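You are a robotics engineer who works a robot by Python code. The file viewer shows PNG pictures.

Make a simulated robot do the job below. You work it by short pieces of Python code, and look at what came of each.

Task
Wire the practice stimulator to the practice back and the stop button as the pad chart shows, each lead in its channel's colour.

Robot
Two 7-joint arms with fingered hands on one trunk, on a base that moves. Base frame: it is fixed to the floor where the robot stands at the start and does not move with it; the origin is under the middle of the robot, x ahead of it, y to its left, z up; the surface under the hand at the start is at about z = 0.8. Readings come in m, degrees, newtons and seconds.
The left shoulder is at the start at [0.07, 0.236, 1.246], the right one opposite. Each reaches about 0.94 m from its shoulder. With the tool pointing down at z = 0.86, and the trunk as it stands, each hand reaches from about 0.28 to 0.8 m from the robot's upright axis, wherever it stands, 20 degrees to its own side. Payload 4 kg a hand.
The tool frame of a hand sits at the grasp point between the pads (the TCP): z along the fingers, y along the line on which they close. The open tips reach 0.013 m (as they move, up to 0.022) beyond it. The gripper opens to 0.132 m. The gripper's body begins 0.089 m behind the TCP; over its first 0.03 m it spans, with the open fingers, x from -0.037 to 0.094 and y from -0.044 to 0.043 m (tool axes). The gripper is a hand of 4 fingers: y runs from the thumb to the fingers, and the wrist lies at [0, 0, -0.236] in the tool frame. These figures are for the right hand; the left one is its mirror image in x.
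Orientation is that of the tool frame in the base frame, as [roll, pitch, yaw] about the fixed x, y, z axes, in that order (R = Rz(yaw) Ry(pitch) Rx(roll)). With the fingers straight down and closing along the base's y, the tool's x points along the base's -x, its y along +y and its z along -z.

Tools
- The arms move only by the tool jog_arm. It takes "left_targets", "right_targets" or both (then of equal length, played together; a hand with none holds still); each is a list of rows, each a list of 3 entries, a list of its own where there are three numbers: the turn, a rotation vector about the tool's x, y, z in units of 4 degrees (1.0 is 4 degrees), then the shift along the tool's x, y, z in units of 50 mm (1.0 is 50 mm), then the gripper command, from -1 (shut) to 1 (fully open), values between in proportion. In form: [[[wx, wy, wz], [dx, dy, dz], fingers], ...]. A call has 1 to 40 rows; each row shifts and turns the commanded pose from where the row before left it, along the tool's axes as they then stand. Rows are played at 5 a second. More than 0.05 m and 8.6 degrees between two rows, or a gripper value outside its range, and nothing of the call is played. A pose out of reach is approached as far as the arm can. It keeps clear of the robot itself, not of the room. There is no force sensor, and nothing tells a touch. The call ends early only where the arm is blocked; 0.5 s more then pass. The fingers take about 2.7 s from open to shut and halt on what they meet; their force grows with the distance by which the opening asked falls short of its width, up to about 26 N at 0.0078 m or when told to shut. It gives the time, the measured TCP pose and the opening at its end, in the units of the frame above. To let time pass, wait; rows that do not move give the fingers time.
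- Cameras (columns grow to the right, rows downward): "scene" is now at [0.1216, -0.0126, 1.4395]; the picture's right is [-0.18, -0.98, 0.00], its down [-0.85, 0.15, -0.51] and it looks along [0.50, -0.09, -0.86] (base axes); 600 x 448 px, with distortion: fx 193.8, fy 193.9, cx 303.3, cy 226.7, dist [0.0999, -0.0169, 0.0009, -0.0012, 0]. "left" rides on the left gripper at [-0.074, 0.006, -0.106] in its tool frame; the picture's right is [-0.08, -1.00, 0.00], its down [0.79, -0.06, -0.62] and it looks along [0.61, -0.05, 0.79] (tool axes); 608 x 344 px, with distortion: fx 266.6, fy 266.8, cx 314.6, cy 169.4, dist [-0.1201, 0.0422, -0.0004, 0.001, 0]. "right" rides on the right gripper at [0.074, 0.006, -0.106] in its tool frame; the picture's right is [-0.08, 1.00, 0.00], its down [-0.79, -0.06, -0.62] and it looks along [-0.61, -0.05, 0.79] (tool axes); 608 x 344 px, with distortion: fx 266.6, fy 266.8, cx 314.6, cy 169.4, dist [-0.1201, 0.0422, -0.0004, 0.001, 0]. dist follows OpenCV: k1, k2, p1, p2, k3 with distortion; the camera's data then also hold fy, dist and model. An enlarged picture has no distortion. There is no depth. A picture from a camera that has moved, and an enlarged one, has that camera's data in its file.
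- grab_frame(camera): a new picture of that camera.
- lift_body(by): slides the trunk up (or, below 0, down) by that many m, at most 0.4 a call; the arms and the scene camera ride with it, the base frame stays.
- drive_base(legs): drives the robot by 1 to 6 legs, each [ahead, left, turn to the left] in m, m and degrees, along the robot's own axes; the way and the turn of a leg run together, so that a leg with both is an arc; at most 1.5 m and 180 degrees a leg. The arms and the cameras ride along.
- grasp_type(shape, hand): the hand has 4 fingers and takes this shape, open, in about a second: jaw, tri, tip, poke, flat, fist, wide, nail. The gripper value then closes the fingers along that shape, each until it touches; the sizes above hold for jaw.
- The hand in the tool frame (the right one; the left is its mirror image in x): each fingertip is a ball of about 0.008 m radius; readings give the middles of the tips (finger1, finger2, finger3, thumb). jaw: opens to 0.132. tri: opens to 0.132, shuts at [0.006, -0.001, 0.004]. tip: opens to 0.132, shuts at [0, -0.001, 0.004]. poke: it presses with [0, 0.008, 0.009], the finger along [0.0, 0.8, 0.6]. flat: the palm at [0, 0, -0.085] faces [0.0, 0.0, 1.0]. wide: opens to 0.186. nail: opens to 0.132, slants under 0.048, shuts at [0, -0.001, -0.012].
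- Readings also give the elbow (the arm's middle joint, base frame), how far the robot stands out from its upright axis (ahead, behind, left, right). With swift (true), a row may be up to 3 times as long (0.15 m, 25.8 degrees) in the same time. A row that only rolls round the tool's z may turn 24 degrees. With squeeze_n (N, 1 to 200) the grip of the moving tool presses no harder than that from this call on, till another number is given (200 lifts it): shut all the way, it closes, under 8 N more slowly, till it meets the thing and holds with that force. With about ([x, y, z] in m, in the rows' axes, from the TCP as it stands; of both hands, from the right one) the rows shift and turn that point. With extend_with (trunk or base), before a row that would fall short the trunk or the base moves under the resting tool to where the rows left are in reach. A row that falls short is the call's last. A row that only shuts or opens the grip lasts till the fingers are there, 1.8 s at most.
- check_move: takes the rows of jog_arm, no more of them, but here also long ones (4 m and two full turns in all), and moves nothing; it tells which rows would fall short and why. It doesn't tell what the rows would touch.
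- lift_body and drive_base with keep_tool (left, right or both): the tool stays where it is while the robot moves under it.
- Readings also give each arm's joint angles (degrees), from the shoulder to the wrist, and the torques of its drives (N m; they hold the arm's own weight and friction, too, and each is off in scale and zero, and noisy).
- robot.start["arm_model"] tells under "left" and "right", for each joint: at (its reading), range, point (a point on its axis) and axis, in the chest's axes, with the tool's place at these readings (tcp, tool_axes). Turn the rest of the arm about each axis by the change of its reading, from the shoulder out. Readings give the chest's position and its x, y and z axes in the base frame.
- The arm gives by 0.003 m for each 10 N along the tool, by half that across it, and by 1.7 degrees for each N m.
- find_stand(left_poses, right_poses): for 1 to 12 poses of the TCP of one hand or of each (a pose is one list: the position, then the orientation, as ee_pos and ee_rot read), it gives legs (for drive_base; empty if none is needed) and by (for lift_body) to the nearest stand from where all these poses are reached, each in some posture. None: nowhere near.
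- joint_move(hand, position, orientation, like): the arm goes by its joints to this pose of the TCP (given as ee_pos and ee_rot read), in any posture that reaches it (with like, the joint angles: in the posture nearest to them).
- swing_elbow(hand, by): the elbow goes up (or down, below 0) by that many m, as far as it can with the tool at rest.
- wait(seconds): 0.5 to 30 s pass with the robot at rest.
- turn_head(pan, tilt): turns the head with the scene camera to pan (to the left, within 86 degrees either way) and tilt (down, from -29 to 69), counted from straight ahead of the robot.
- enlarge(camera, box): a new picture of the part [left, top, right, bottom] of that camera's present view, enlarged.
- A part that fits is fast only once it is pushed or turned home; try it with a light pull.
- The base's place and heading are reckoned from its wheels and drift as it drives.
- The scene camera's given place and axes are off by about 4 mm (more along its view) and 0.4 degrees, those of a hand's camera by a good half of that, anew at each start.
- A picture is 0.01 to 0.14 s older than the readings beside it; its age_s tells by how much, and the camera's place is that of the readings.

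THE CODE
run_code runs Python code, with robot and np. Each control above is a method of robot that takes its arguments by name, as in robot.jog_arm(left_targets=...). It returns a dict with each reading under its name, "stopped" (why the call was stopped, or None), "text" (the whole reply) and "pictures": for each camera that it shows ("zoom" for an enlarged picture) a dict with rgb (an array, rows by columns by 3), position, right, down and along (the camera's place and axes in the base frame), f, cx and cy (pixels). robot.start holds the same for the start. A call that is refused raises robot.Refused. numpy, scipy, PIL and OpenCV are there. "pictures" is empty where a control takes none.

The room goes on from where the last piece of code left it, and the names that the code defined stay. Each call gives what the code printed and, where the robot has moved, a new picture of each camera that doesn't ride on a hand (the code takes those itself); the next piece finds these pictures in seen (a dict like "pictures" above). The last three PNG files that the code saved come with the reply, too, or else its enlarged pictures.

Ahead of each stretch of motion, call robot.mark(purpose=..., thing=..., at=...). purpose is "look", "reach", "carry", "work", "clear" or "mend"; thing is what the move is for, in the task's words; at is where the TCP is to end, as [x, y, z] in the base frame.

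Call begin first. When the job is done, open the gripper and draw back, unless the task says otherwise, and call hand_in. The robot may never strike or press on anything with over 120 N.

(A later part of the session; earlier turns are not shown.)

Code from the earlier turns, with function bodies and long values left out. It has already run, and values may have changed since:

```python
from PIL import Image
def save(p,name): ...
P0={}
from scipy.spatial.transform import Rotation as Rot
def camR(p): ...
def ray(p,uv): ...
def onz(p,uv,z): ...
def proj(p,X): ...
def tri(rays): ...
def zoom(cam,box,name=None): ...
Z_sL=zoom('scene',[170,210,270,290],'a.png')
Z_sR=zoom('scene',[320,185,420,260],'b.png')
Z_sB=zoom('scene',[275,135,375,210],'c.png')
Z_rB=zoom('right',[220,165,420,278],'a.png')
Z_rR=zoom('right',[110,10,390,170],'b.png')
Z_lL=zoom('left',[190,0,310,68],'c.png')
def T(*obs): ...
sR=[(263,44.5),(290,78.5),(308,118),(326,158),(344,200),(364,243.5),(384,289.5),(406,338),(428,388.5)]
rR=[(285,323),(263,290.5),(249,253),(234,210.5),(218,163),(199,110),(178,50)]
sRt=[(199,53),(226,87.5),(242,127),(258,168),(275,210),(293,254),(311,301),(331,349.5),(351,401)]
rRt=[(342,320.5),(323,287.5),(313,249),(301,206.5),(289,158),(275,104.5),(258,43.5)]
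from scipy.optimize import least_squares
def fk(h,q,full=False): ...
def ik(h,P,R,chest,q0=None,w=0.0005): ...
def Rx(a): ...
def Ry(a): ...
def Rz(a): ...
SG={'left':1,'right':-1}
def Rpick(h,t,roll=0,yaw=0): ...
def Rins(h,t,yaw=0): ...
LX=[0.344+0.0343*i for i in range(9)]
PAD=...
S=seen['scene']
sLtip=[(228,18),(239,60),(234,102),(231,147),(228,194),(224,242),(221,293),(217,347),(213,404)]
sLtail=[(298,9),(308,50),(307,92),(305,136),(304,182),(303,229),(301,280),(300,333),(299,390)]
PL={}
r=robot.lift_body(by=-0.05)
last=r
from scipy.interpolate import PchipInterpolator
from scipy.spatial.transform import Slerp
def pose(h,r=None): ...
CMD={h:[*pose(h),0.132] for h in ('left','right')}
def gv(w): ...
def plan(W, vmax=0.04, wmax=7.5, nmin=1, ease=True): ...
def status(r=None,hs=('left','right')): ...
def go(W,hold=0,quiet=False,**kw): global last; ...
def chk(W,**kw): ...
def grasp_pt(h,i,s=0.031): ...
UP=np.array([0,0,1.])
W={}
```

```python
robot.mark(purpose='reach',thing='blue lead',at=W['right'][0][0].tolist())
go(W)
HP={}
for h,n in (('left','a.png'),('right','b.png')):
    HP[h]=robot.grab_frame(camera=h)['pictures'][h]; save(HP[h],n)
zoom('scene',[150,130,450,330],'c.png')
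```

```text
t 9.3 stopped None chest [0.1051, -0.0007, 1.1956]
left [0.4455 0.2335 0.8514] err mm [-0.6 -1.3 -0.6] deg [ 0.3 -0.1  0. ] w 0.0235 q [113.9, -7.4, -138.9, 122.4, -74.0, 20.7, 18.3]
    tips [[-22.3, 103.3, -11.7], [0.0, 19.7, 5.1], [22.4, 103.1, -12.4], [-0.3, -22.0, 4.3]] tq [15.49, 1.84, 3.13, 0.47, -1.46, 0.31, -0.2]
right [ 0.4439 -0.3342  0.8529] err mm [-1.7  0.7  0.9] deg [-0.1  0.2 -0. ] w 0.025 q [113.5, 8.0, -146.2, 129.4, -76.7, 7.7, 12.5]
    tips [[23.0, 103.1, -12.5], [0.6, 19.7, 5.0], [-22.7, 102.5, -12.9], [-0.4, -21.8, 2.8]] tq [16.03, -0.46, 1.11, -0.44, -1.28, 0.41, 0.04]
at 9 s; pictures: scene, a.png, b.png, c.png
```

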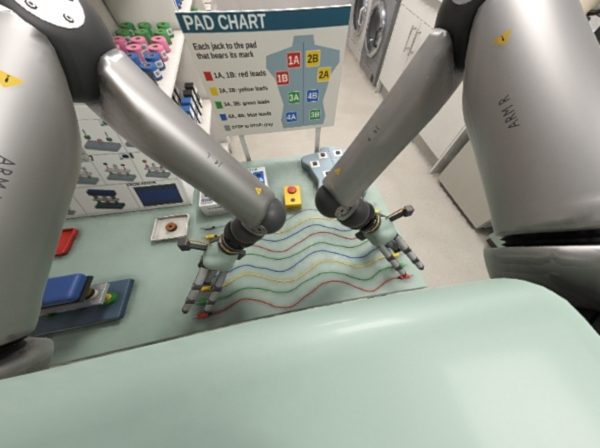

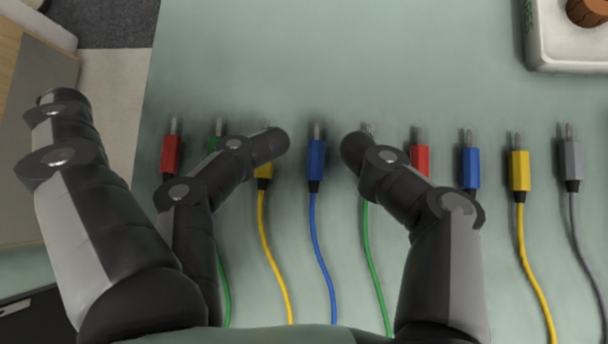

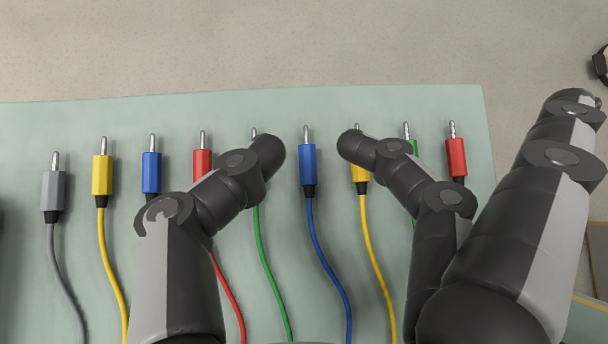

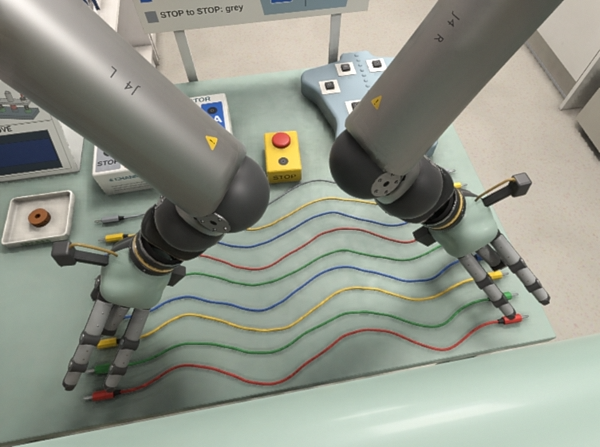

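```python
from PIL import ImageDraw
def tips(h,r=None):
    r=last if r is None else r
    P,R=pose(h,r); return P+np.array(r[h+'_fingertips'])@R.T
def overlay(p,name,pts=(),balls=(),scale=2,lines=()):
    im=Image.fromarray(p['rgb']).resize((p['rgb'].shape[1]*scale,p['rgb'].shape[0]*scale),Image.BICUBIC); d=ImageDraw.Draw(im)
    S=lambda uv:(np.array(uv)+0.5)*scale-0.5
    for X in pts:
        u,v=S(proj(p,X) if len(X)==3 else X); d.line([u-7,v,u+7,v],fill=(255,0,255)); d.line([u,v-7,u,v+7],fill=(255,0,255))
    for X,rad in balls:
        a=X-p['position']; D=np.linalg.norm(a); a/=D; e1=np.cross(a,p['right']); e1/=np.linalg.norm(e1); e2=np.cross(a,e1)
        th=np.linspace(0,2*np.pi,60); c=S(proj(p,X+rad*(np.outer(np.cos(th),e1)+np.outer(np.sin(th),e2)))); d.line([tuple(x) for x in c],fill=(0,255,255))
    for L in lines: d.line([tuple(x) for x in S(proj(p,L))],fill=(255,128,0))
    im.save(name)
HZ={}
for h,n in (('left','a.png'),('right','b.png')):
    HZ[h]=zoom(h,[230,112,400,208]); tp=tips(h)
    overlay(HZ[h],n,pts=list(PL[h,3]),balls=[(tp[1],0.008),(tp[3],0.008)])
    print({k:v for k,v in HZ[h].items() if k!='rgb'})
hover1=last
```

```text
{'position': array([0.4519, 0.211 , 0.9787]), 'right': array([ 0.9973,  0.0546, -0.0501]), 'down': array([ 0.0478, -0.9908, -0.1269]), 'along': array([-0.0565,  0.1241, -0.9907]), 'f': 937.0, 'cx': 302.8, 'cy': 206.4, 'age_s': 0.04, 'cam': 'left'}
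{'position': array([ 0.4528, -0.3126,  0.9788]), 'right': array([-0.997 ,  0.0554,  0.0548]), 'down': array([ 0.0482,  0.9908, -0.1262]), 'along': array([-0.0613, -0.1232, -0.9905]), 'f': 937.0, 'cx': 302.8, 'cy': 206.4, 'age_s': 0.032, 'cam': 'right'}
at 9 s; pictures: a.png, b.png
```

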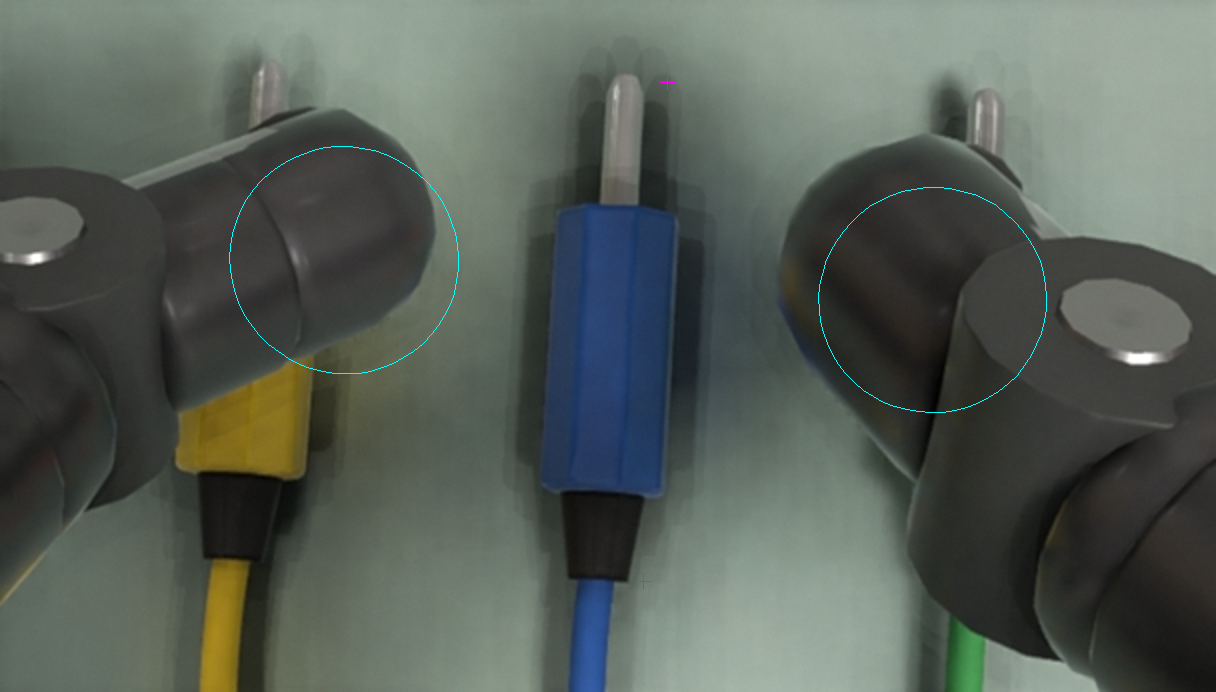

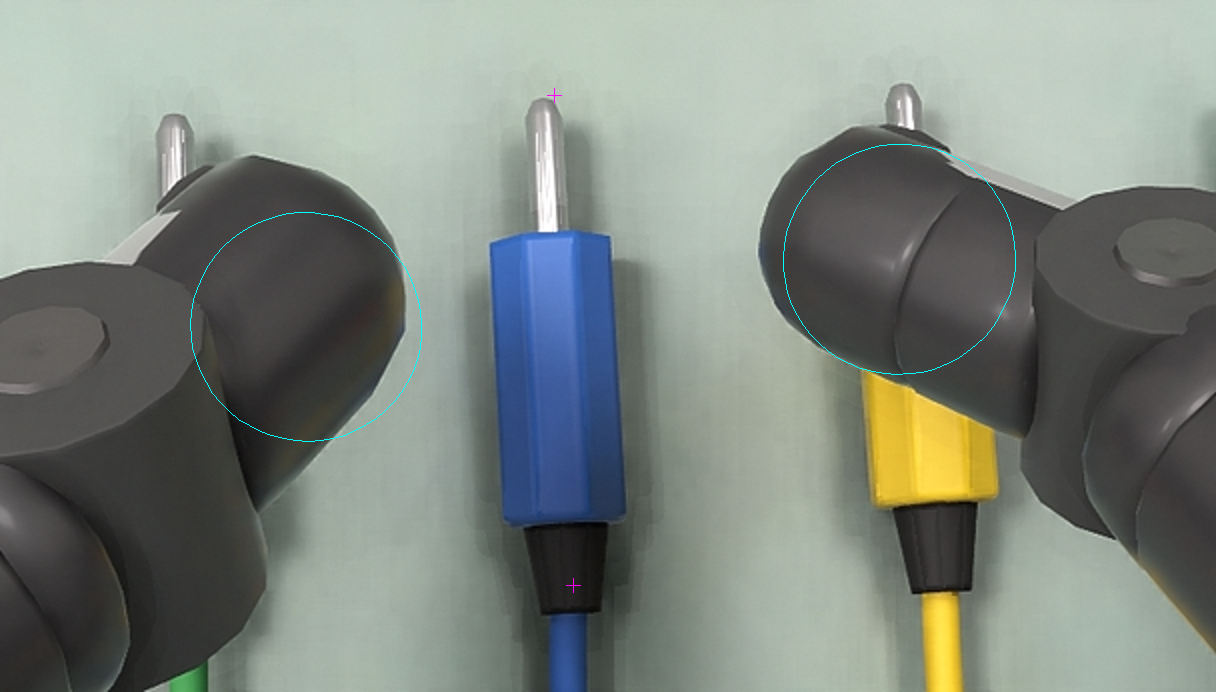

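```python
HA=zoom('left',[400,105,600,218]); HB=zoom('right',[25,115,225,228]); HC=zoom('right',[385,105,485,190]); HD=zoom('left',[140,105,240,195])
def pair(ps,name,scale=1):
    ims=[Image.fromarray(p['rgb']) for p in ps]
    w=max(i.width for i in ims); im=Image.new('RGB',(w*scale,sum(i.height for i in ims)*scale)); y=0
    for i in ims: im.paste(i.resize((i.width*scale,i.height*scale),Image.BICUBIC),(0,y)); y+=i.height*scale
    im.save(name)
overlay(HA,'a.png'); overlay(HB,'b.png'); pair([HC,HD],'c.png')
print(HC['rgb'].shape)
```

```text
(346, 608, 3)
at 9 s; pictures: a.png, b.png, c.png
```

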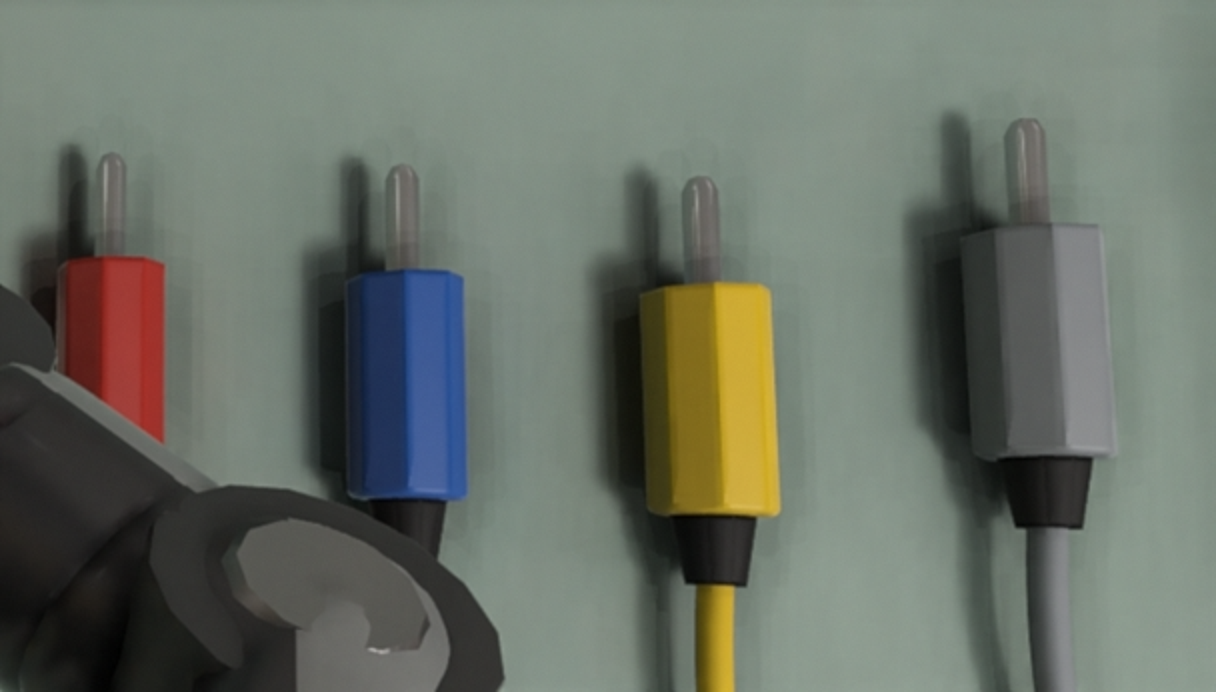

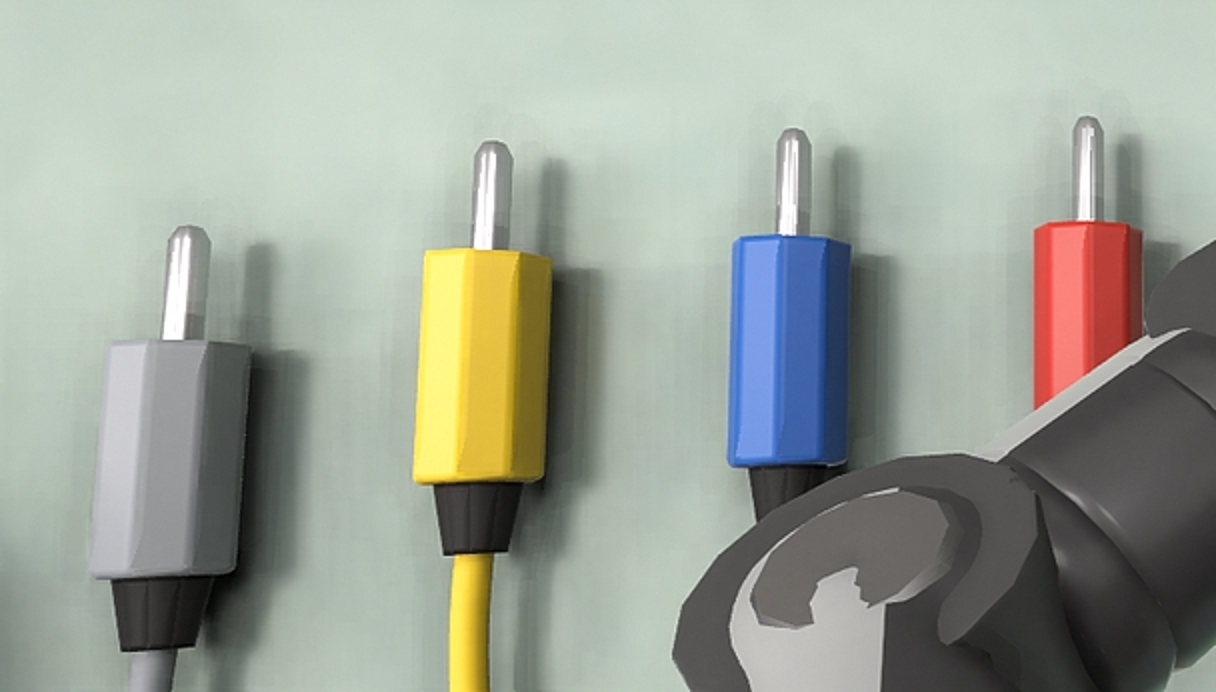

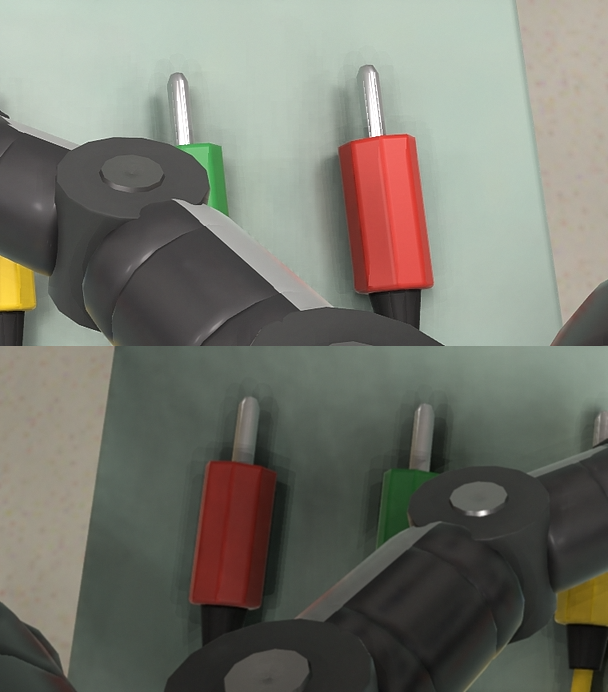

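```python
from scipy.sparse import lil_matrix
OBS=[]   # (pic,cam,station,name,uv,sigma_px)
FIX=[]   # (pic,cam,station,X(reported frame),uv,sigma_m)
def d2(uv): return (np.array(uv,float)+0.5)/2-0.5
def ob(p,cam,st,name,uv,s=0.8): OBS.append((p,cam,st,name,np.array(uv,float),s))
for k in range(9):
    i=8-k
    ob(Z_sL,'scene','start',f'lt{i}',sLtip[k],1.2); ob(Z_sL,'scene','start',f'le{i}',sLtail[k],1.2)
    ob(Z_sR,'scene','start',f'rt{i}',sR[k],1.2); ob(Z_sR,'scene','start',f're{i}',sRt[k],1.2)
    if k<7: ob(Z_rR,'right','start',f'rt{i}',rR[k],1.0); ob(Z_rR,'right','start',f're{i}',rRt[k],1.0)
for n,uv in [('lt2',(134,52)),('lt1',(151,173)),('lt0',(167,279)),('le2',(287,66)),('le1',(297,185)),('le0',(305,291))]: ob(Z_lL,'left','start',n,uv,1.2)
for n,a,b in [('P1A',(250,76),(333,293)),('P2B',(331,67),(243,297)),('P1B',(207.5,122),(392,256)),('P2A',(398,99),(175,263)),('P3A',(275,173),(331,200)),('P4A',(279,244),(350,120)),('PSTOP',(86,313.5),(597.5,54))]:
    ob(Z_sB,'scene','start',n,a,1.0); ob(Z_rB,'right','start',n,b,1.0)
for p,cam,L in [(HZ['left'],'left',[('lt3',(625,74)),('le3',(598,580)),('lt2',(270,60)),('le2',(232,559)),('lt4',(987,88))]),
                (HZ['right'],'right',[('rt3',(543,98)),('re3',(571,613)),('rt4',(174,114)),('rt2',(903,84)),('re2',(942,592))]),
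                (HA,'left',[('lt5',(112,152)),('lt6',(402,164)),('lt7',(701,176)),('lt8',(1024,118)),('le7',(716,585)),('le8',(1049,527))]),
                (HB,'right',[('rt8',(190,225)),('rt7',(493,141)),('rt6',(793,128)),('rt5',(1088,116)),('re8',(156,650)),('re7',(475,553))])]:
    for n,uv in L: ob(p,cam,'hover1',n,d2(uv),0.9)
ob(HC,'right','hover1','rt1',(177,72),1.5); ob(HC,'right','hover1','rt0',(368,65),1.5)
ob(HD,'left','hover1','lt0',(250,396-346),1.5); ob(HD,'left','hover1','lt1',(424,404-346),1.5)
for h,f,t in (('left',(320,226),(915,270)),('right',(879,244),(270,290))):
    tp=tips(h,hover1); FIX.append((HZ[h],h,'hover1',tp[1],d2(f),0.0006)); FIX.append((HZ[h],h,'hover1',tp[3],d2(t),0.0006))
CAL={c:np.zeros(6) for c in ('left','right','scene')}; PTS={}; STA={}
def cpose(p,cal,sta=None,base=None):
    R=camR(p); o=np.array(p['position'])+R@cal[:3]; R=R@Rot.from_rotvec(cal[3:]).as_matrix()
    if sta is not None: o=o+sta[:3]; R=Rot.from_rotvec(sta[3:]).as_matrix()@R
    if base is not None: B=Rz(np.degrees(base[2])); o=B@o+[base[0],base[1],0]; R=B@R
    return o,R
def fixp(p,cam=None,st=None):
    cam=cam or p['cam']; o,R=cpose(p,CAL[cam],STA.get((cam,st))); q=dict(p); q['position']=o; q['right'],q['down'],q['along']=R.T; return q
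def BA(verbose=True):
    names=sorted({o[3] for o in OBS}); sts=sorted({(o[1],o[2]) for o in OBS}); cams=['left','right','scene']
    for n in names:
        if n not in PTS:
            rs=[ray(o[0],o[4]) for o in OBS if o[3]==n]
            PTS[n]=onz([o for o in OBS if o[3]==n][0][0],[o for o in OBS if o[3]==n][0][4],0.802 if n[0] in 'lr' else 0.845)
    x0=np.r_[np.concatenate([CAL[c] for c in cams]),np.zeros(3),0.802,0.85,0.84,np.concatenate([STA.get(s,np.zeros(6)) for s in sts]),np.concatenate([PTS[n] for n in names])]
    i0=24; i1=i0+6*len(sts); si={s:i0+6*k for k,s in enumerate(sts)}; ni={n:i1+3*k for k,n in enumerate(names)}
    groups={}
    for o in OBS: groups.setdefault(id(o[0]),[]).append(o)
    def res(x,split=False):
        cal={c:x[6*k:6*k+6] for k,c in enumerate(cams)}; out=[]; lab=[]
        for g in groups.values():
            p,cam,st=g[0][:3]; j=si[cam,st]; o,R=cpose(p,cal[cam],x[j:j+6],x[18:21] if st=='start' else None)
            X=np.array([x[ni[a[3]]:ni[a[3]]+3] for a in g]); c=(X-o)@R
            e=(c[:,:2]/c[:,2:]*p['f']+[p['cx'],p['cy']]-np.array([a[4] for a in g]))/np.array([a[5] for a in g])[:,None]
            out.append(e.ravel()); lab+=[(cam,st,a[3],ee.round(1)) for a,ee in zip(g,e)]
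        if split: return lab
        for p,cam,st,X,uv,s in FIX:
            o,R=cpose(p,cal[cam]); c=(X-o)@R; out.append((c[:2]-(uv-[p['cx'],p['cy']])/p['f']*c[2])/s)
        for c in cams: out.append(cal[c]/(np.array([.004,.004,.006,.007,.007,.007]) if c=='scene' else np.array([.0022,.0022,.003,.0045,.0045,.0045])))
        out.append(x[18:21]/[.002,.002,.003])
        for s in sts: out.append(x[si[s]:si[s]+6]/[.0004,.0004,.0004,.0012,.0012,.0012])
        out.append([(x[ni[n]+2]-x[{'l':21,'r':21,'P':22,'J':23}[n[0]]])/0.0002 for n in names if n[0] in 'lrPJ' and n!='PSTOP'])
        out.append([(x[22]-.85)/.05,(x[23]-.84)/.05])
        return np.concatenate(out)
    s=least_squares(res,x0,x_scale=0.001,loss='soft_l1',f_scale=2,max_nfev=40); x=s.x
    sd=np.sqrt(np.diag(np.linalg.pinv(s.jac.T@s.jac)))
    for k,c in enumerate(cams): CAL[c]=x[6*k:6*k+6]
    for q in sts: STA[q]=x[si[q]:si[q]+6]
    for n in names: PTS[n]=x[ni[n]:ni[n]+3]
    if verbose:
        print('cost',s.cost,len(s.fun),'base',x[18:21],'z',x[21:24],sd[21:24])
        for k,c in enumerate(cams): print(c,(CAL[c][:3]*1000).round(1),np.degrees(CAL[c][3:]).round(2),'sd',(sd[6*k:6*k+3]*1000).round(1),np.degrees(sd[6*k+3:6*k+6]).round(2))
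        print([l for l in res(x,True) if np.abs(l[3]).max()>2])
    return x
x=BA()
for n in sorted(PTS): print(n,PTS[n], round(np.linalg.norm(PTS[n]-PTS[n[0]+'e'+n[2]])*1000,1) if n[1]=='t' else '')
```

```text
cost 21.373277441520734 295 base [-0.0011  0.0001  0.0007] z [0.8071 0.8508 0.84  ] [0.0014 0.0033 0.05  ]
left [1.4 2.  0.2] [-0.03  0.03 -0.09] sd [0.6 0.6 1.3] [0.2  0.16 0.14]
right [2.  0.9 2.6] [-0.05 -0.07 -0.01] sd [0.6 0.6 1.2] [0.16 0.16 0.13]
scene [-1.9 -2.4  2. ] [-0.04  0.11 -0.11] sd [2.6 2.3 1.1] [0.19 0.2  0.12]
[]
P1A [ 0.8635 -0.2065  0.8508] 
P1B [ 0.8204 -0.1651  0.8508] 
P2A [ 0.8191 -0.3111  0.8508] 
P2B [ 0.8634 -0.2701  0.8508] 
P3A [ 0.7591 -0.2028  0.8508] 
P4A [ 0.6897 -0.1893  0.8508] 
PSTOP [ 0.6622 -0.0514  0.8377] 
le0 [0.3421 0.2148 0.8071] 
le1 [0.376  0.2149 0.8071] 
le2 [0.41   0.2153 0.8071] 
le3 [0.4439 0.2153 0.8071] 
le4 [0.4772 0.2157 0.8071] 
le5 [0.5111 0.216  0.8071] 
le6 [0.5451 0.2157 0.8071] 
le7 [0.5789 0.2153 0.8071] 
le8 [0.6152 0.2238 0.8071] 
lt0 [0.3424 0.2629 0.8071] 48.1
lt1 [0.3759 0.2628 0.8071] 47.9
lt2 [0.4099 0.2629 0.8071] 47.6
lt3 [0.4437 0.2629 0.8071] 47.7
lt4 [0.4776 0.263  0.8071] 47.3
lt5 [0.5115 0.263  0.8071] 47.0
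lt6 [0.5453 0.2629 0.8071] 47.3
lt7 [0.5793 0.2628 0.8071] 47.5
lt8 [0.6157 0.2714 0.8071] 47.6
re0 [ 0.3436 -0.315   0.8071] 
re1 [ 0.3775 -0.3154  0.8071] 
re2 [ 0.4109 -0.3151  0.8071] 
re3 [ 0.4447 -0.3151  0.8071] 
re4 [ 0.4787 -0.3148  0.8071] 
re5 [ 0.5127 -0.3151  0.8071] 
re6 [ 0.5466 -0.3149  0.8071] 
re7 [ 0.5799 -0.3148  0.8071] 
re8 [ 0.613  -0.3061  0.8071] 
rt0 [ 0.3428 -0.3629  0.8072] 47.9
rt1 [ 0.3769 -0.363   0.8071] 47.6
rt2 [ 0.4108 -0.3629  0.8071] 47.7
rt3 [ 0.4447 -0.3629  0.8071] 47.8
rt4 [ 0.4787 -0.3627  0.8071] 47.9
rt5 [ 0.5124 -0.3626  0.8071] 47.6
rt6 [ 0.5464 -0.3625  0.8071] 47.7
rt7 [ 0.5801 -0.3623  0.8071] 47.5
rt8 [ 0.6128 -0.3538  0.8071] 47.7
at 9 s; pictures: none, as the robot has not moved
```

```python
def totool(h,p,uv,xp,r=None):
    P,R=pose(h,r); o,d=ray(fixp(p,h),uv); o=R.T@(o-P); d=R.T@d; return o+d*(xp-o[0])/d[0]
print('thumb ball',totool('right',HZ['right'],d2((270,290)),0.0))
print('finger ball',totool('right',HZ['right'],d2((879,244)),0.0))
for xp in (0.0095,0.0115):
  print('thumb DIP',totool('right',HZ['right'],d2((35,350)),xp),'finger DIP',totool('right',HZ['right'],d2((1178,250)),xp))
  print('thumb PIP',totool('right',HP['right'],(163,210),xp+.001),'finger PIP',totool('right',HP['right'],(450,196),xp+.001))
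  print('f1 DIP',totool('right',HP['right'],(569,109),xp+.023),'f1 PIP',totool('right',HP['right'],(560,157),xp+.024))
print('DIP rim thumb',totool('right',HZ['right'],d2((205,320)),0.0105),totool('right',HZ['right'],d2((100,262)),0.0105))
print('DIP rim finger',totool('right',HZ['right'],d2((1037,255)),0.009),totool('right',HZ['right'],d2((1170,186)),0.009))
pr=fixp(HZ['right']); tp=tips('right')
overlay(pr,'a.png',balls=[(tp[1],0.0083),(tp[3],0.0097)])
pl=fixp(HZ['left']); tp=tips('left')
overlay(pl,'b.png',balls=[(tp[1],0.0083),(tp[3],0.0097)])
```

```text
thumb ball [ 0.     -0.0223  0.0049]
finger ball [0.     0.0199 0.0057]
thumb DIP [ 0.0095 -0.0318 -0.0141] finger DIP [ 0.0095  0.0351 -0.0113]
thumb PIP [ 0.0105 -0.0505 -0.0422] finger PIP [ 0.0105  0.0455 -0.0428]
f1 DIP [ 0.0325  0.0846 -0.0297] f1 PIP [ 0.0335  0.062  -0.055 ]
thumb DIP [ 0.0115 -0.0306 -0.017 ] finger DIP [ 0.0115  0.0342 -0.0142]
thumb PIP [ 0.0125 -0.0487 -0.0442] finger PIP [ 0.0125  0.0442 -0.0447]
f1 DIP [ 0.0345  0.0806 -0.0334] f1 PIP [ 0.0355  0.0591 -0.0575]
DIP rim thumb [ 0.0105 -0.0216 -0.0136] [ 0.0105 -0.0293 -0.0066]
DIP rim finger [ 0.009   0.0272 -0.0101] [ 0.009   0.0366 -0.0035]
at 9 s; pictures: a.png, b.png
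```

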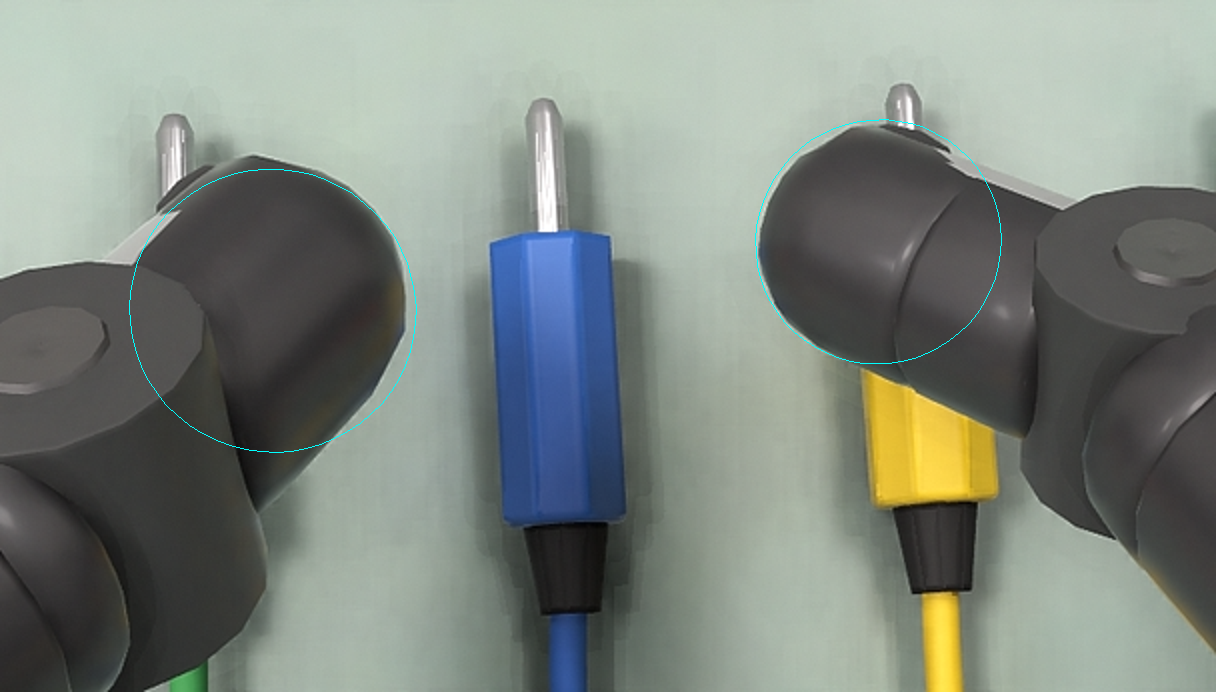

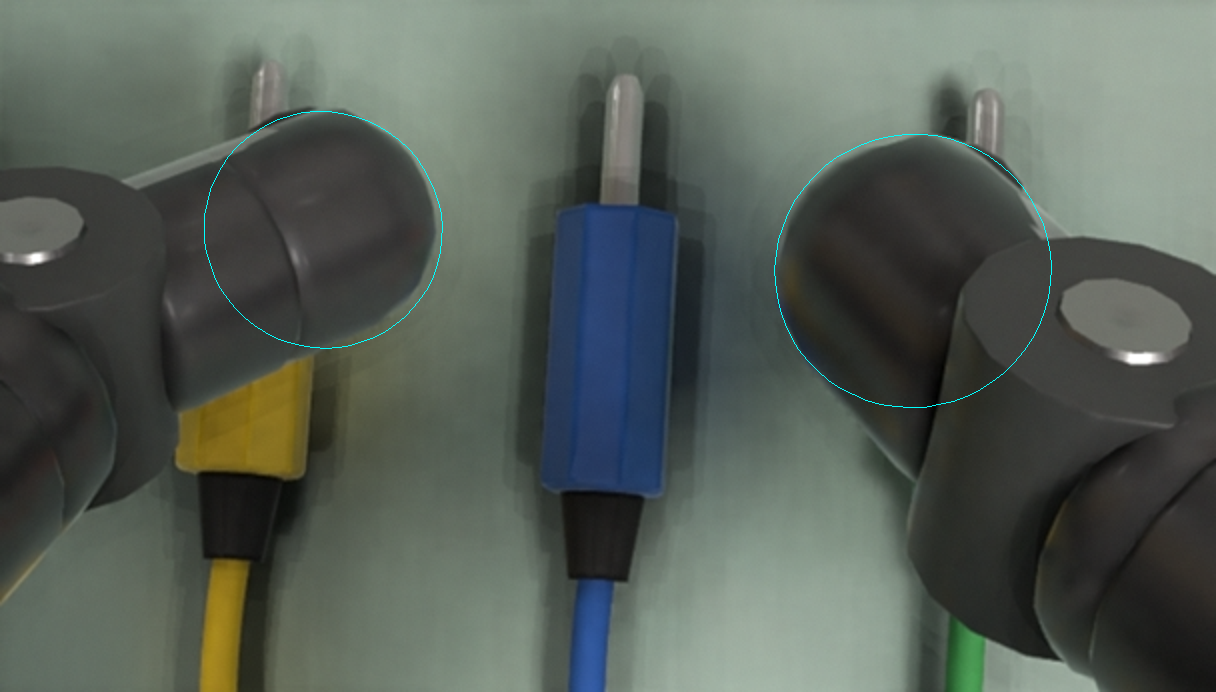

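```python
def sync(hs=('left','right')):
    for h in hs: CMD[h][0],CMD[h][1]=pose(h)
ZT=0.8003
def pick_pose(h,tip,tail,roll=-1.5,s=0.032,dz=0.0,t=45):
    a=(tip-tail); a[2]=0; a/=np.linalg.norm(a)
    yaw=np.degrees(np.arctan2(a[1],a[0]))-90*SG[h]; yaw=(yaw+180)%360-180
    R=Rpick(h,t,roll,yaw)
    C=tip-a*s
    P=C-R@np.array([0,-0.0004,0.0045])
    P[2]=ZT+0.0097+dz-(R@np.array([0,-0.0165,0.0043]))[2]
    return P,R
sync(); W={}
for h in ('left','right'):
    st=STA[h,'hover1']; tip=PTS[h[0]+'t3']-st[:3]; tail=PTS[h[0]+'e3']-st[:3]
    P,R=pick_pose(h,tip,tail,roll=-4.5,dz=0.0005); print(h,P,st)
    W[h]=[(P+UP*0.018,R,0.017),(P,R,0.017)]
robot.mark(purpose='reach',thing='blue lead',at=W['right'][-1][0].tolist())
go(W,vmax=0.009)
def views(box=[225,100,405,202],names=('a.png','b.png'),hs=('left','right')):
    out={}
    for h,n in zip(hs,names):
        out[h]=zoom(h,box); overlay(out[h],n)
    return out
V1=views(); pre1=last
```

```text
left [0.4437 0.2276 0.8148] [ 0.      0.0001  0.0001  0.0002 -0.      0.0001]
right [ 0.4445 -0.3276  0.8148] [ 0.     -0.0001  0.0002 -0.0001 -0.0004 -0.0002]
t 11.0 stopped None chest [0.1054, -0.0011, 1.1939]
left [0.4438 0.229  0.8154] err mm [0.1 1.4 0.6] deg [-0.2 -0.  -0.1] w 0.0163 q [108.4, -9.5, -141.1, 119.2, -73.2, 16.8, 21.0]
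    tips [[-22.3, 103.3, -11.7], [-0.7, 16.0, 5.1], [22.4, 103.1, -12.4], [0.1, -18.4, 4.4]] tq [13.74, 1.11, 3.39, 0.76, -0.3, 0.32, -0.19]
right [ 0.4454 -0.3295  0.816 ] err mm [ 0.9 -1.9  1.2] deg [ 0.   0.1 -0.1] w 0.0187 q [107.1, 6.6, -146.6, 125.4, -77.1, 3.5, 15.0]
    tips [[23.2, 102.3, -12.4], [0.3, 16.3, 5.1], [-23.0, 103.5, -11.7], [0.1, -17.8, 3.6]] tq [14.54, -1.14, 1.81, -0.24, -0.06, 0.32, 0.0]
at 11 s; pictures: scene, a.png, b.png
```

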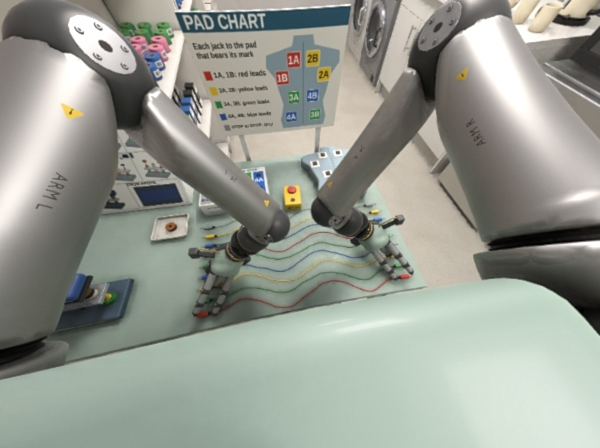

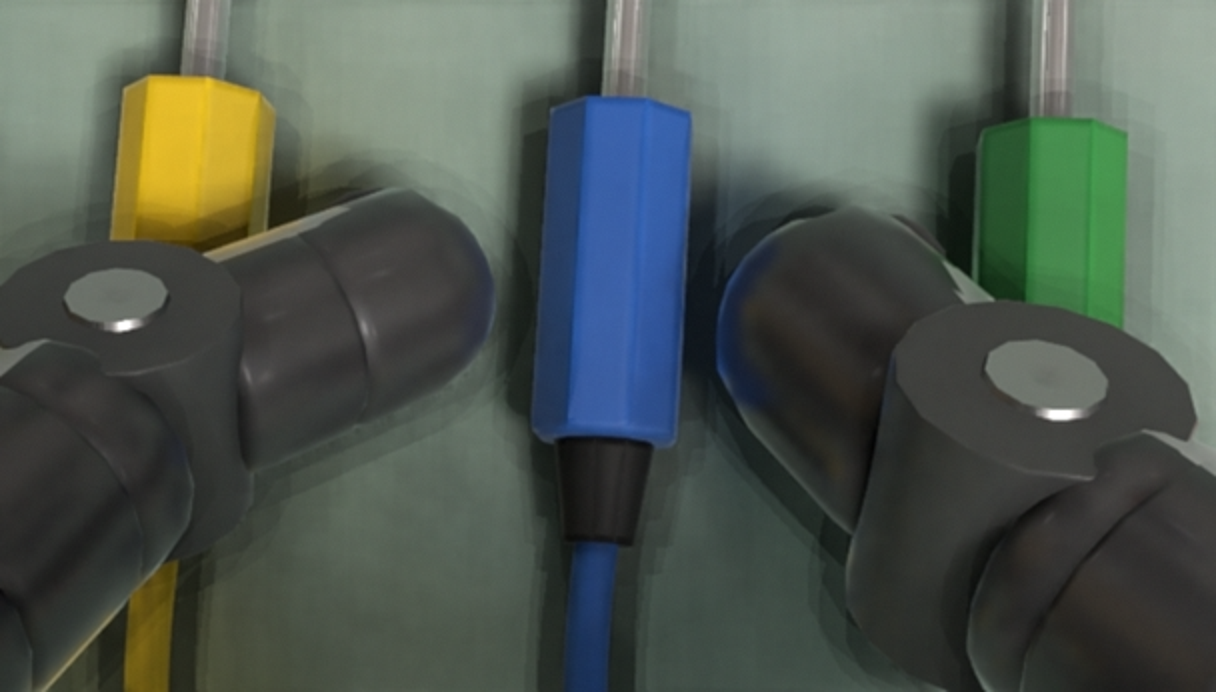

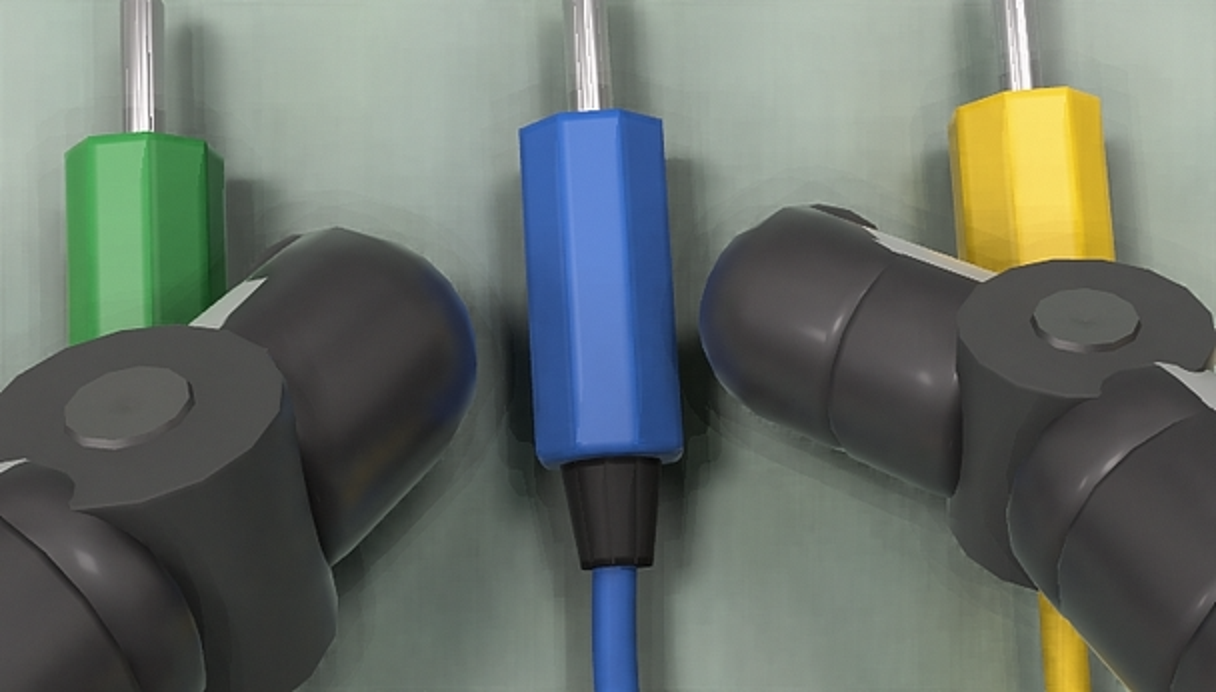

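```python
V1=views([205,72,425,196])
```

```text
at 11 s; pictures: a.png, b.png
```

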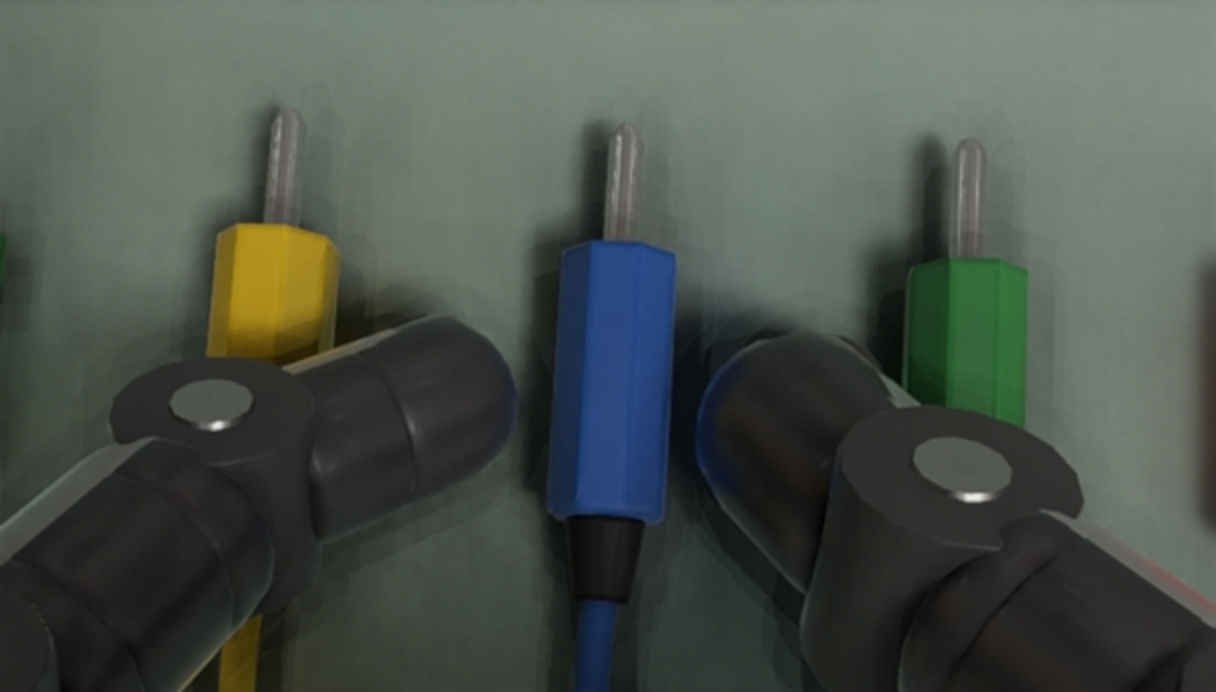

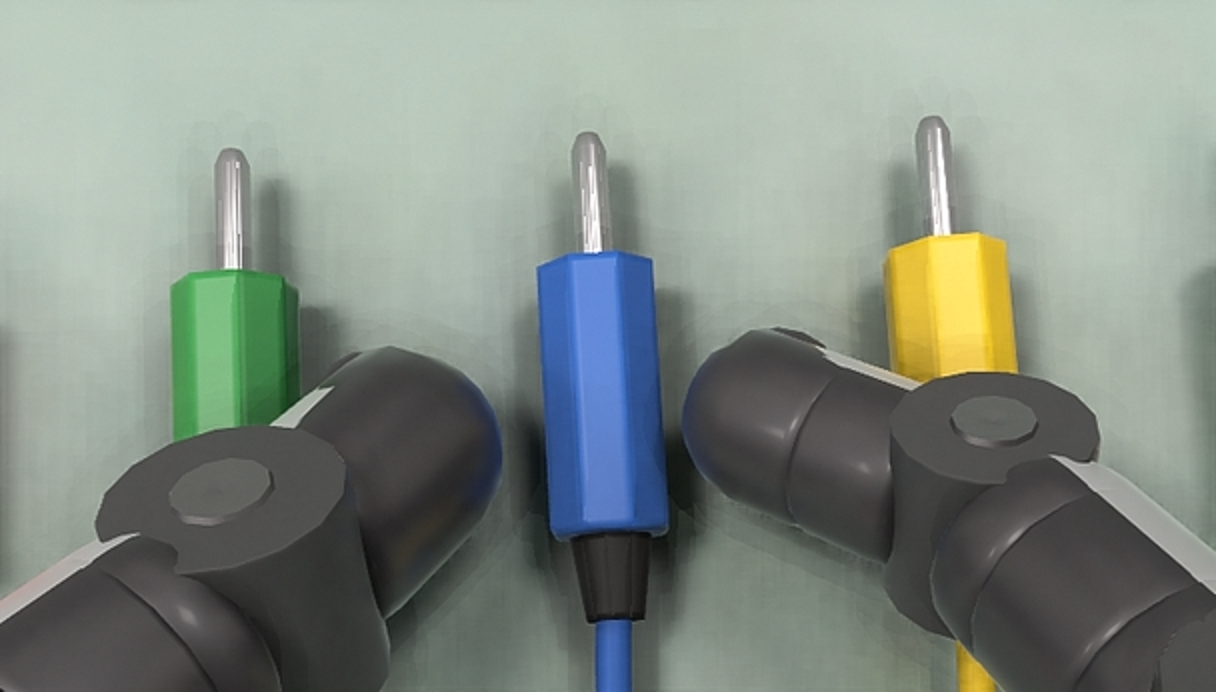

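```python
for h,L in [('left',[('lt2',(288,108)),('lt3',(626,123)),('lt4',(970,139)),('le3',(600,601))]),('right',[('rt4',(231,148)),('rt3',(587,131)),('rt2',(932,115)),('re3',(615,620))])]:
    for n,uv in L: ob(V1[h],h,'pre1',n,d2(uv),0.8)
x=BA()
for h in ('left','right'):
    st=STA[h,'pre1']; tip=PTS[h[0]+'t3']-st[:3]; tail=PTS[h[0]+'e3']-st[:3]
    P,R=pick_pose(h,tip,tail,roll=-4.5); print(h,tip,tail,P,P-pose(h)[0],st)
    print(tips(h))
```

```text
cost 25.480835555730014 323 base [-0.0016  0.0001  0.0008] z [0.8066 0.8503 0.84  ] [0.0013 0.0032 0.05  ]
left [1.5 2.2 0.2] [ 0.04  0.01 -0.12] sd [0.6 0.6 1.2] [0.2  0.15 0.14]
right [1.9 0.8 2.9] [-0.06 -0.05 -0.01] sd [0.6 0.6 1.2] [0.16 0.15 0.12]
scene [-1.8 -2.4  2. ] [-0.04  0.09 -0.12] sd [2.6 2.3 1.1] [0.19 0.2  0.12]
[]
left [0.4432 0.2638 0.8064] [0.4434 0.2162 0.8064] [0.4432 0.2286 0.8143] [-0.0006 -0.0004 -0.0011] [ 0.0002 -0.0003  0.0002 -0.0002 -0.0003  0.0001]
[[0.3427 0.2365 0.8474]
 [0.4276 0.2331 0.8135]
 [0.3405 0.2043 0.8165]
 [0.4619 0.232  0.8108]]
right [ 0.4443 -0.3627  0.8067] [ 0.4443 -0.315   0.8067] [ 0.4442 -0.3276  0.8143] [-0.0012  0.0019 -0.0017] [ 0.0001 -0.0001 -0.0001 -0.0001 -0.0001 -0.0003]
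[[ 0.3454 -0.337   0.8493]
 [ 0.4289 -0.3333  0.8139]
 [ 0.3416 -0.3048  0.8164]
 [ 0.4629 -0.3321  0.8121]]
at 11 s; pictures: none, as the robot has not moved
```

```python
sync()
W={'left':[(CMD['left'][0]+[-0.0002,0,-0.0016],CMD['left'][1],0.017)],'right':[(CMD['right'][0]+[-0.0012,0.001,-0.0022],CMD['right'][1],0.017)]}
rows,_=plan(W)
for k in rows: rows[k]+=[[[0,0,0],[0,0,0],gv(0.017)],[[0,0,0],[0,0,0],-1]]
last=robot.jog_arm(**rows,squeeze_n=18)
for h in W: CMD[h]=[W[h][0][0],W[h][0][1],0.0]
status(); V2=views([205,72,425,196]); g1=last
```

```text
t 13.2 stopped None chest [0.1054, -0.0008, 1.1938]
left [0.4435 0.2295 0.815 ] err mm [-0.1  0.5  1.2] deg [0.1 0.2 0.1] w 0.0056 q [108.4, -9.5, -141.1, 119.1, -73.2, 16.8, 20.8]
    tips [[-22.0, 90.5, -2.5], [0.1, 7.7, 4.8], [23.2, 92.9, -5.0], [0.3, -12.8, 3.0]] tq [13.31, 1.43, 3.37, 0.61, 0.39, 0.08, -0.14]
right [ 0.4455 -0.3284  0.8149] err mm [1.3 0.1 1.1] deg [ 0.  -0.1  0.1] w 0.0037 q [107.0, 6.3, -146.5, 125.5, -77.3, 3.4, 15.4]
    tips [[23.2, 92.4, -3.9], [0.2, 6.8, 5.0], [-23.0, 94.7, -5.0], [0.9, -11.7, 3.2]] tq [13.47, -0.21, 2.23, 0.37, 1.69, 0.44, 0.1]
at 14 s; pictures: scene, a.png, b.png
```

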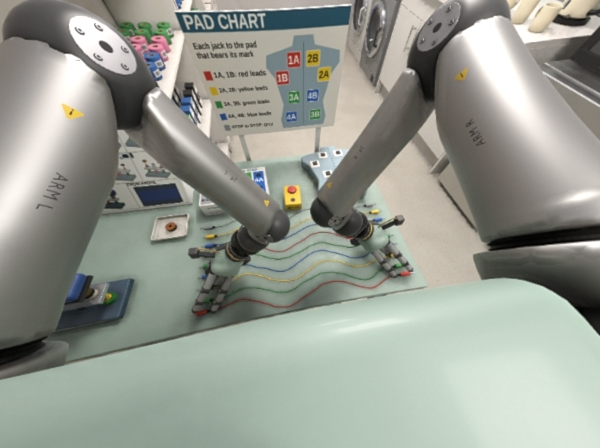

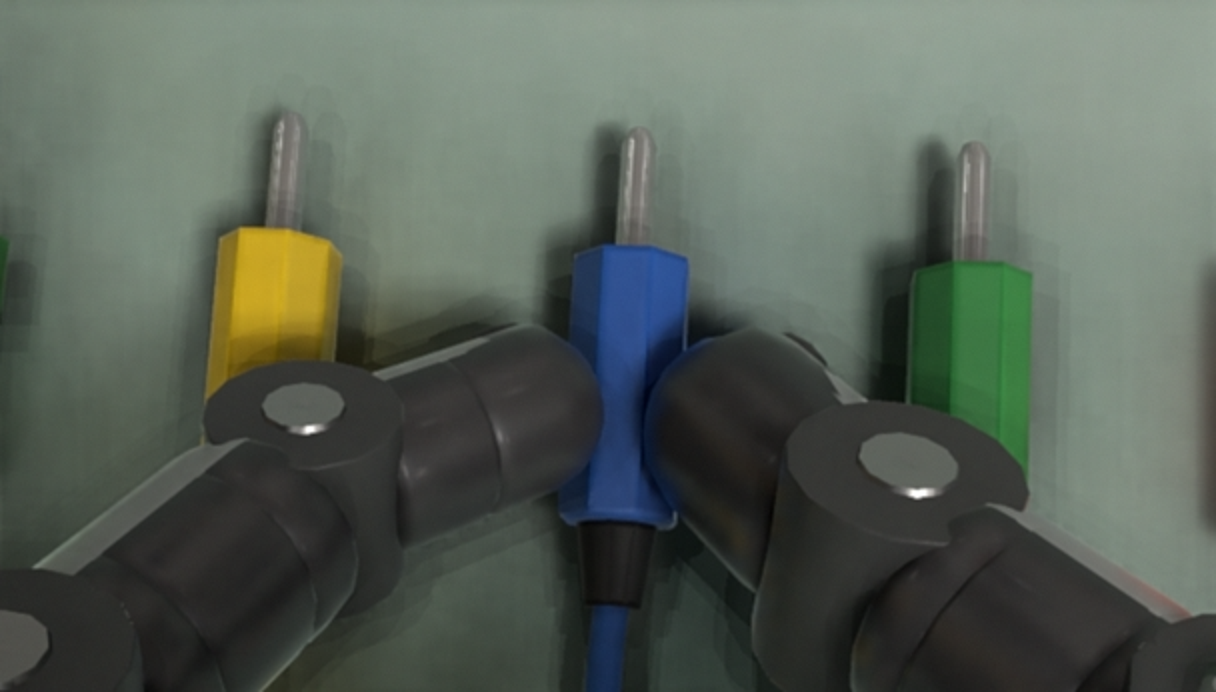

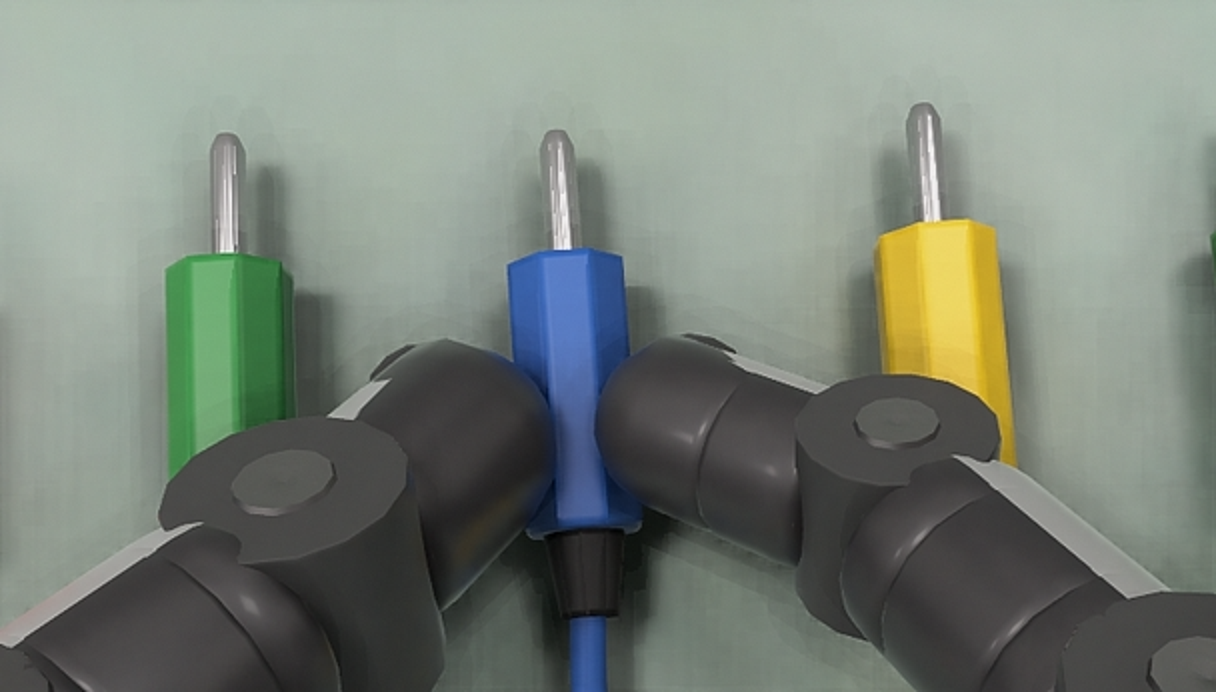

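```python
def crop_overlay(p,box,sc,balls=(),pts=()):
    x0,y0,x1,y1=box
    im=Image.fromarray(p['rgb']).crop(box).resize(((x1-x0)*sc,(y1-y0)*sc),Image.BICUBIC); d=ImageDraw.Draw(im)
    S=lambda uv:(np.array(uv)-[x0,y0]+0.5)*sc-0.5
    for X,rad in balls:
        a=X-p['position']; a/=np.linalg.norm(a); e1=np.cross(a,p['right']); e1/=np.linalg.norm(e1); e2=np.cross(a,e1)
        th=np.linspace(0,2*np.pi,60); c=S(proj(p,X+rad*(np.outer(np.cos(th),e1)+np.outer(np.sin(th),e2)))); d.line([tuple(x) for x in c],fill=(0,255,255))
    for X in pts:
        u,v=S(proj(p,X)); d.line([u-7,v,u+7,v],fill=(255,0,255)); d.line([u,v-7,u,v+7],fill=(255,0,255))
    return im
def grid(ims,nc,name):
    w=max(i.width for i in ims);h=max(i.height for i in ims); nr=-(-len(ims)//nc)
    im=Image.new('RGB',(w*nc,h*nr))
    for k,i in enumerate(ims): im.paste(i,((k%nc)*w,(k//nc)*h))
    im.save(name)
ims=[]
for h in ('left','right'):
    p=fixp(P0[h],h); P,R=pose(h,robot.start); sx=-SG[h]
    T0=P+np.array([[0.023*sx,.074,.005],[0,.074,.005],[-0.023*sx,.074,.005],[0,-.076,.004]])@R.T
    for k in (0,2,3):
        u,v=proj(p,T0[k]).round().astype(int); ims.append(crop_overlay(p,(u-32,v-32,u+32,v+32),6,balls=[(T0[j],0.0097 if j==3 else 0.0083) for j in range(4)]))
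grid(ims,3,'a.png')
overlay(zoom('right',[262,122,362,178]),'b.png')
save(robot.grab_frame(camera='right')['pictures']['right'],'c.png')
```

```text
at 14 s; pictures: a.png, b.png, c.png
```

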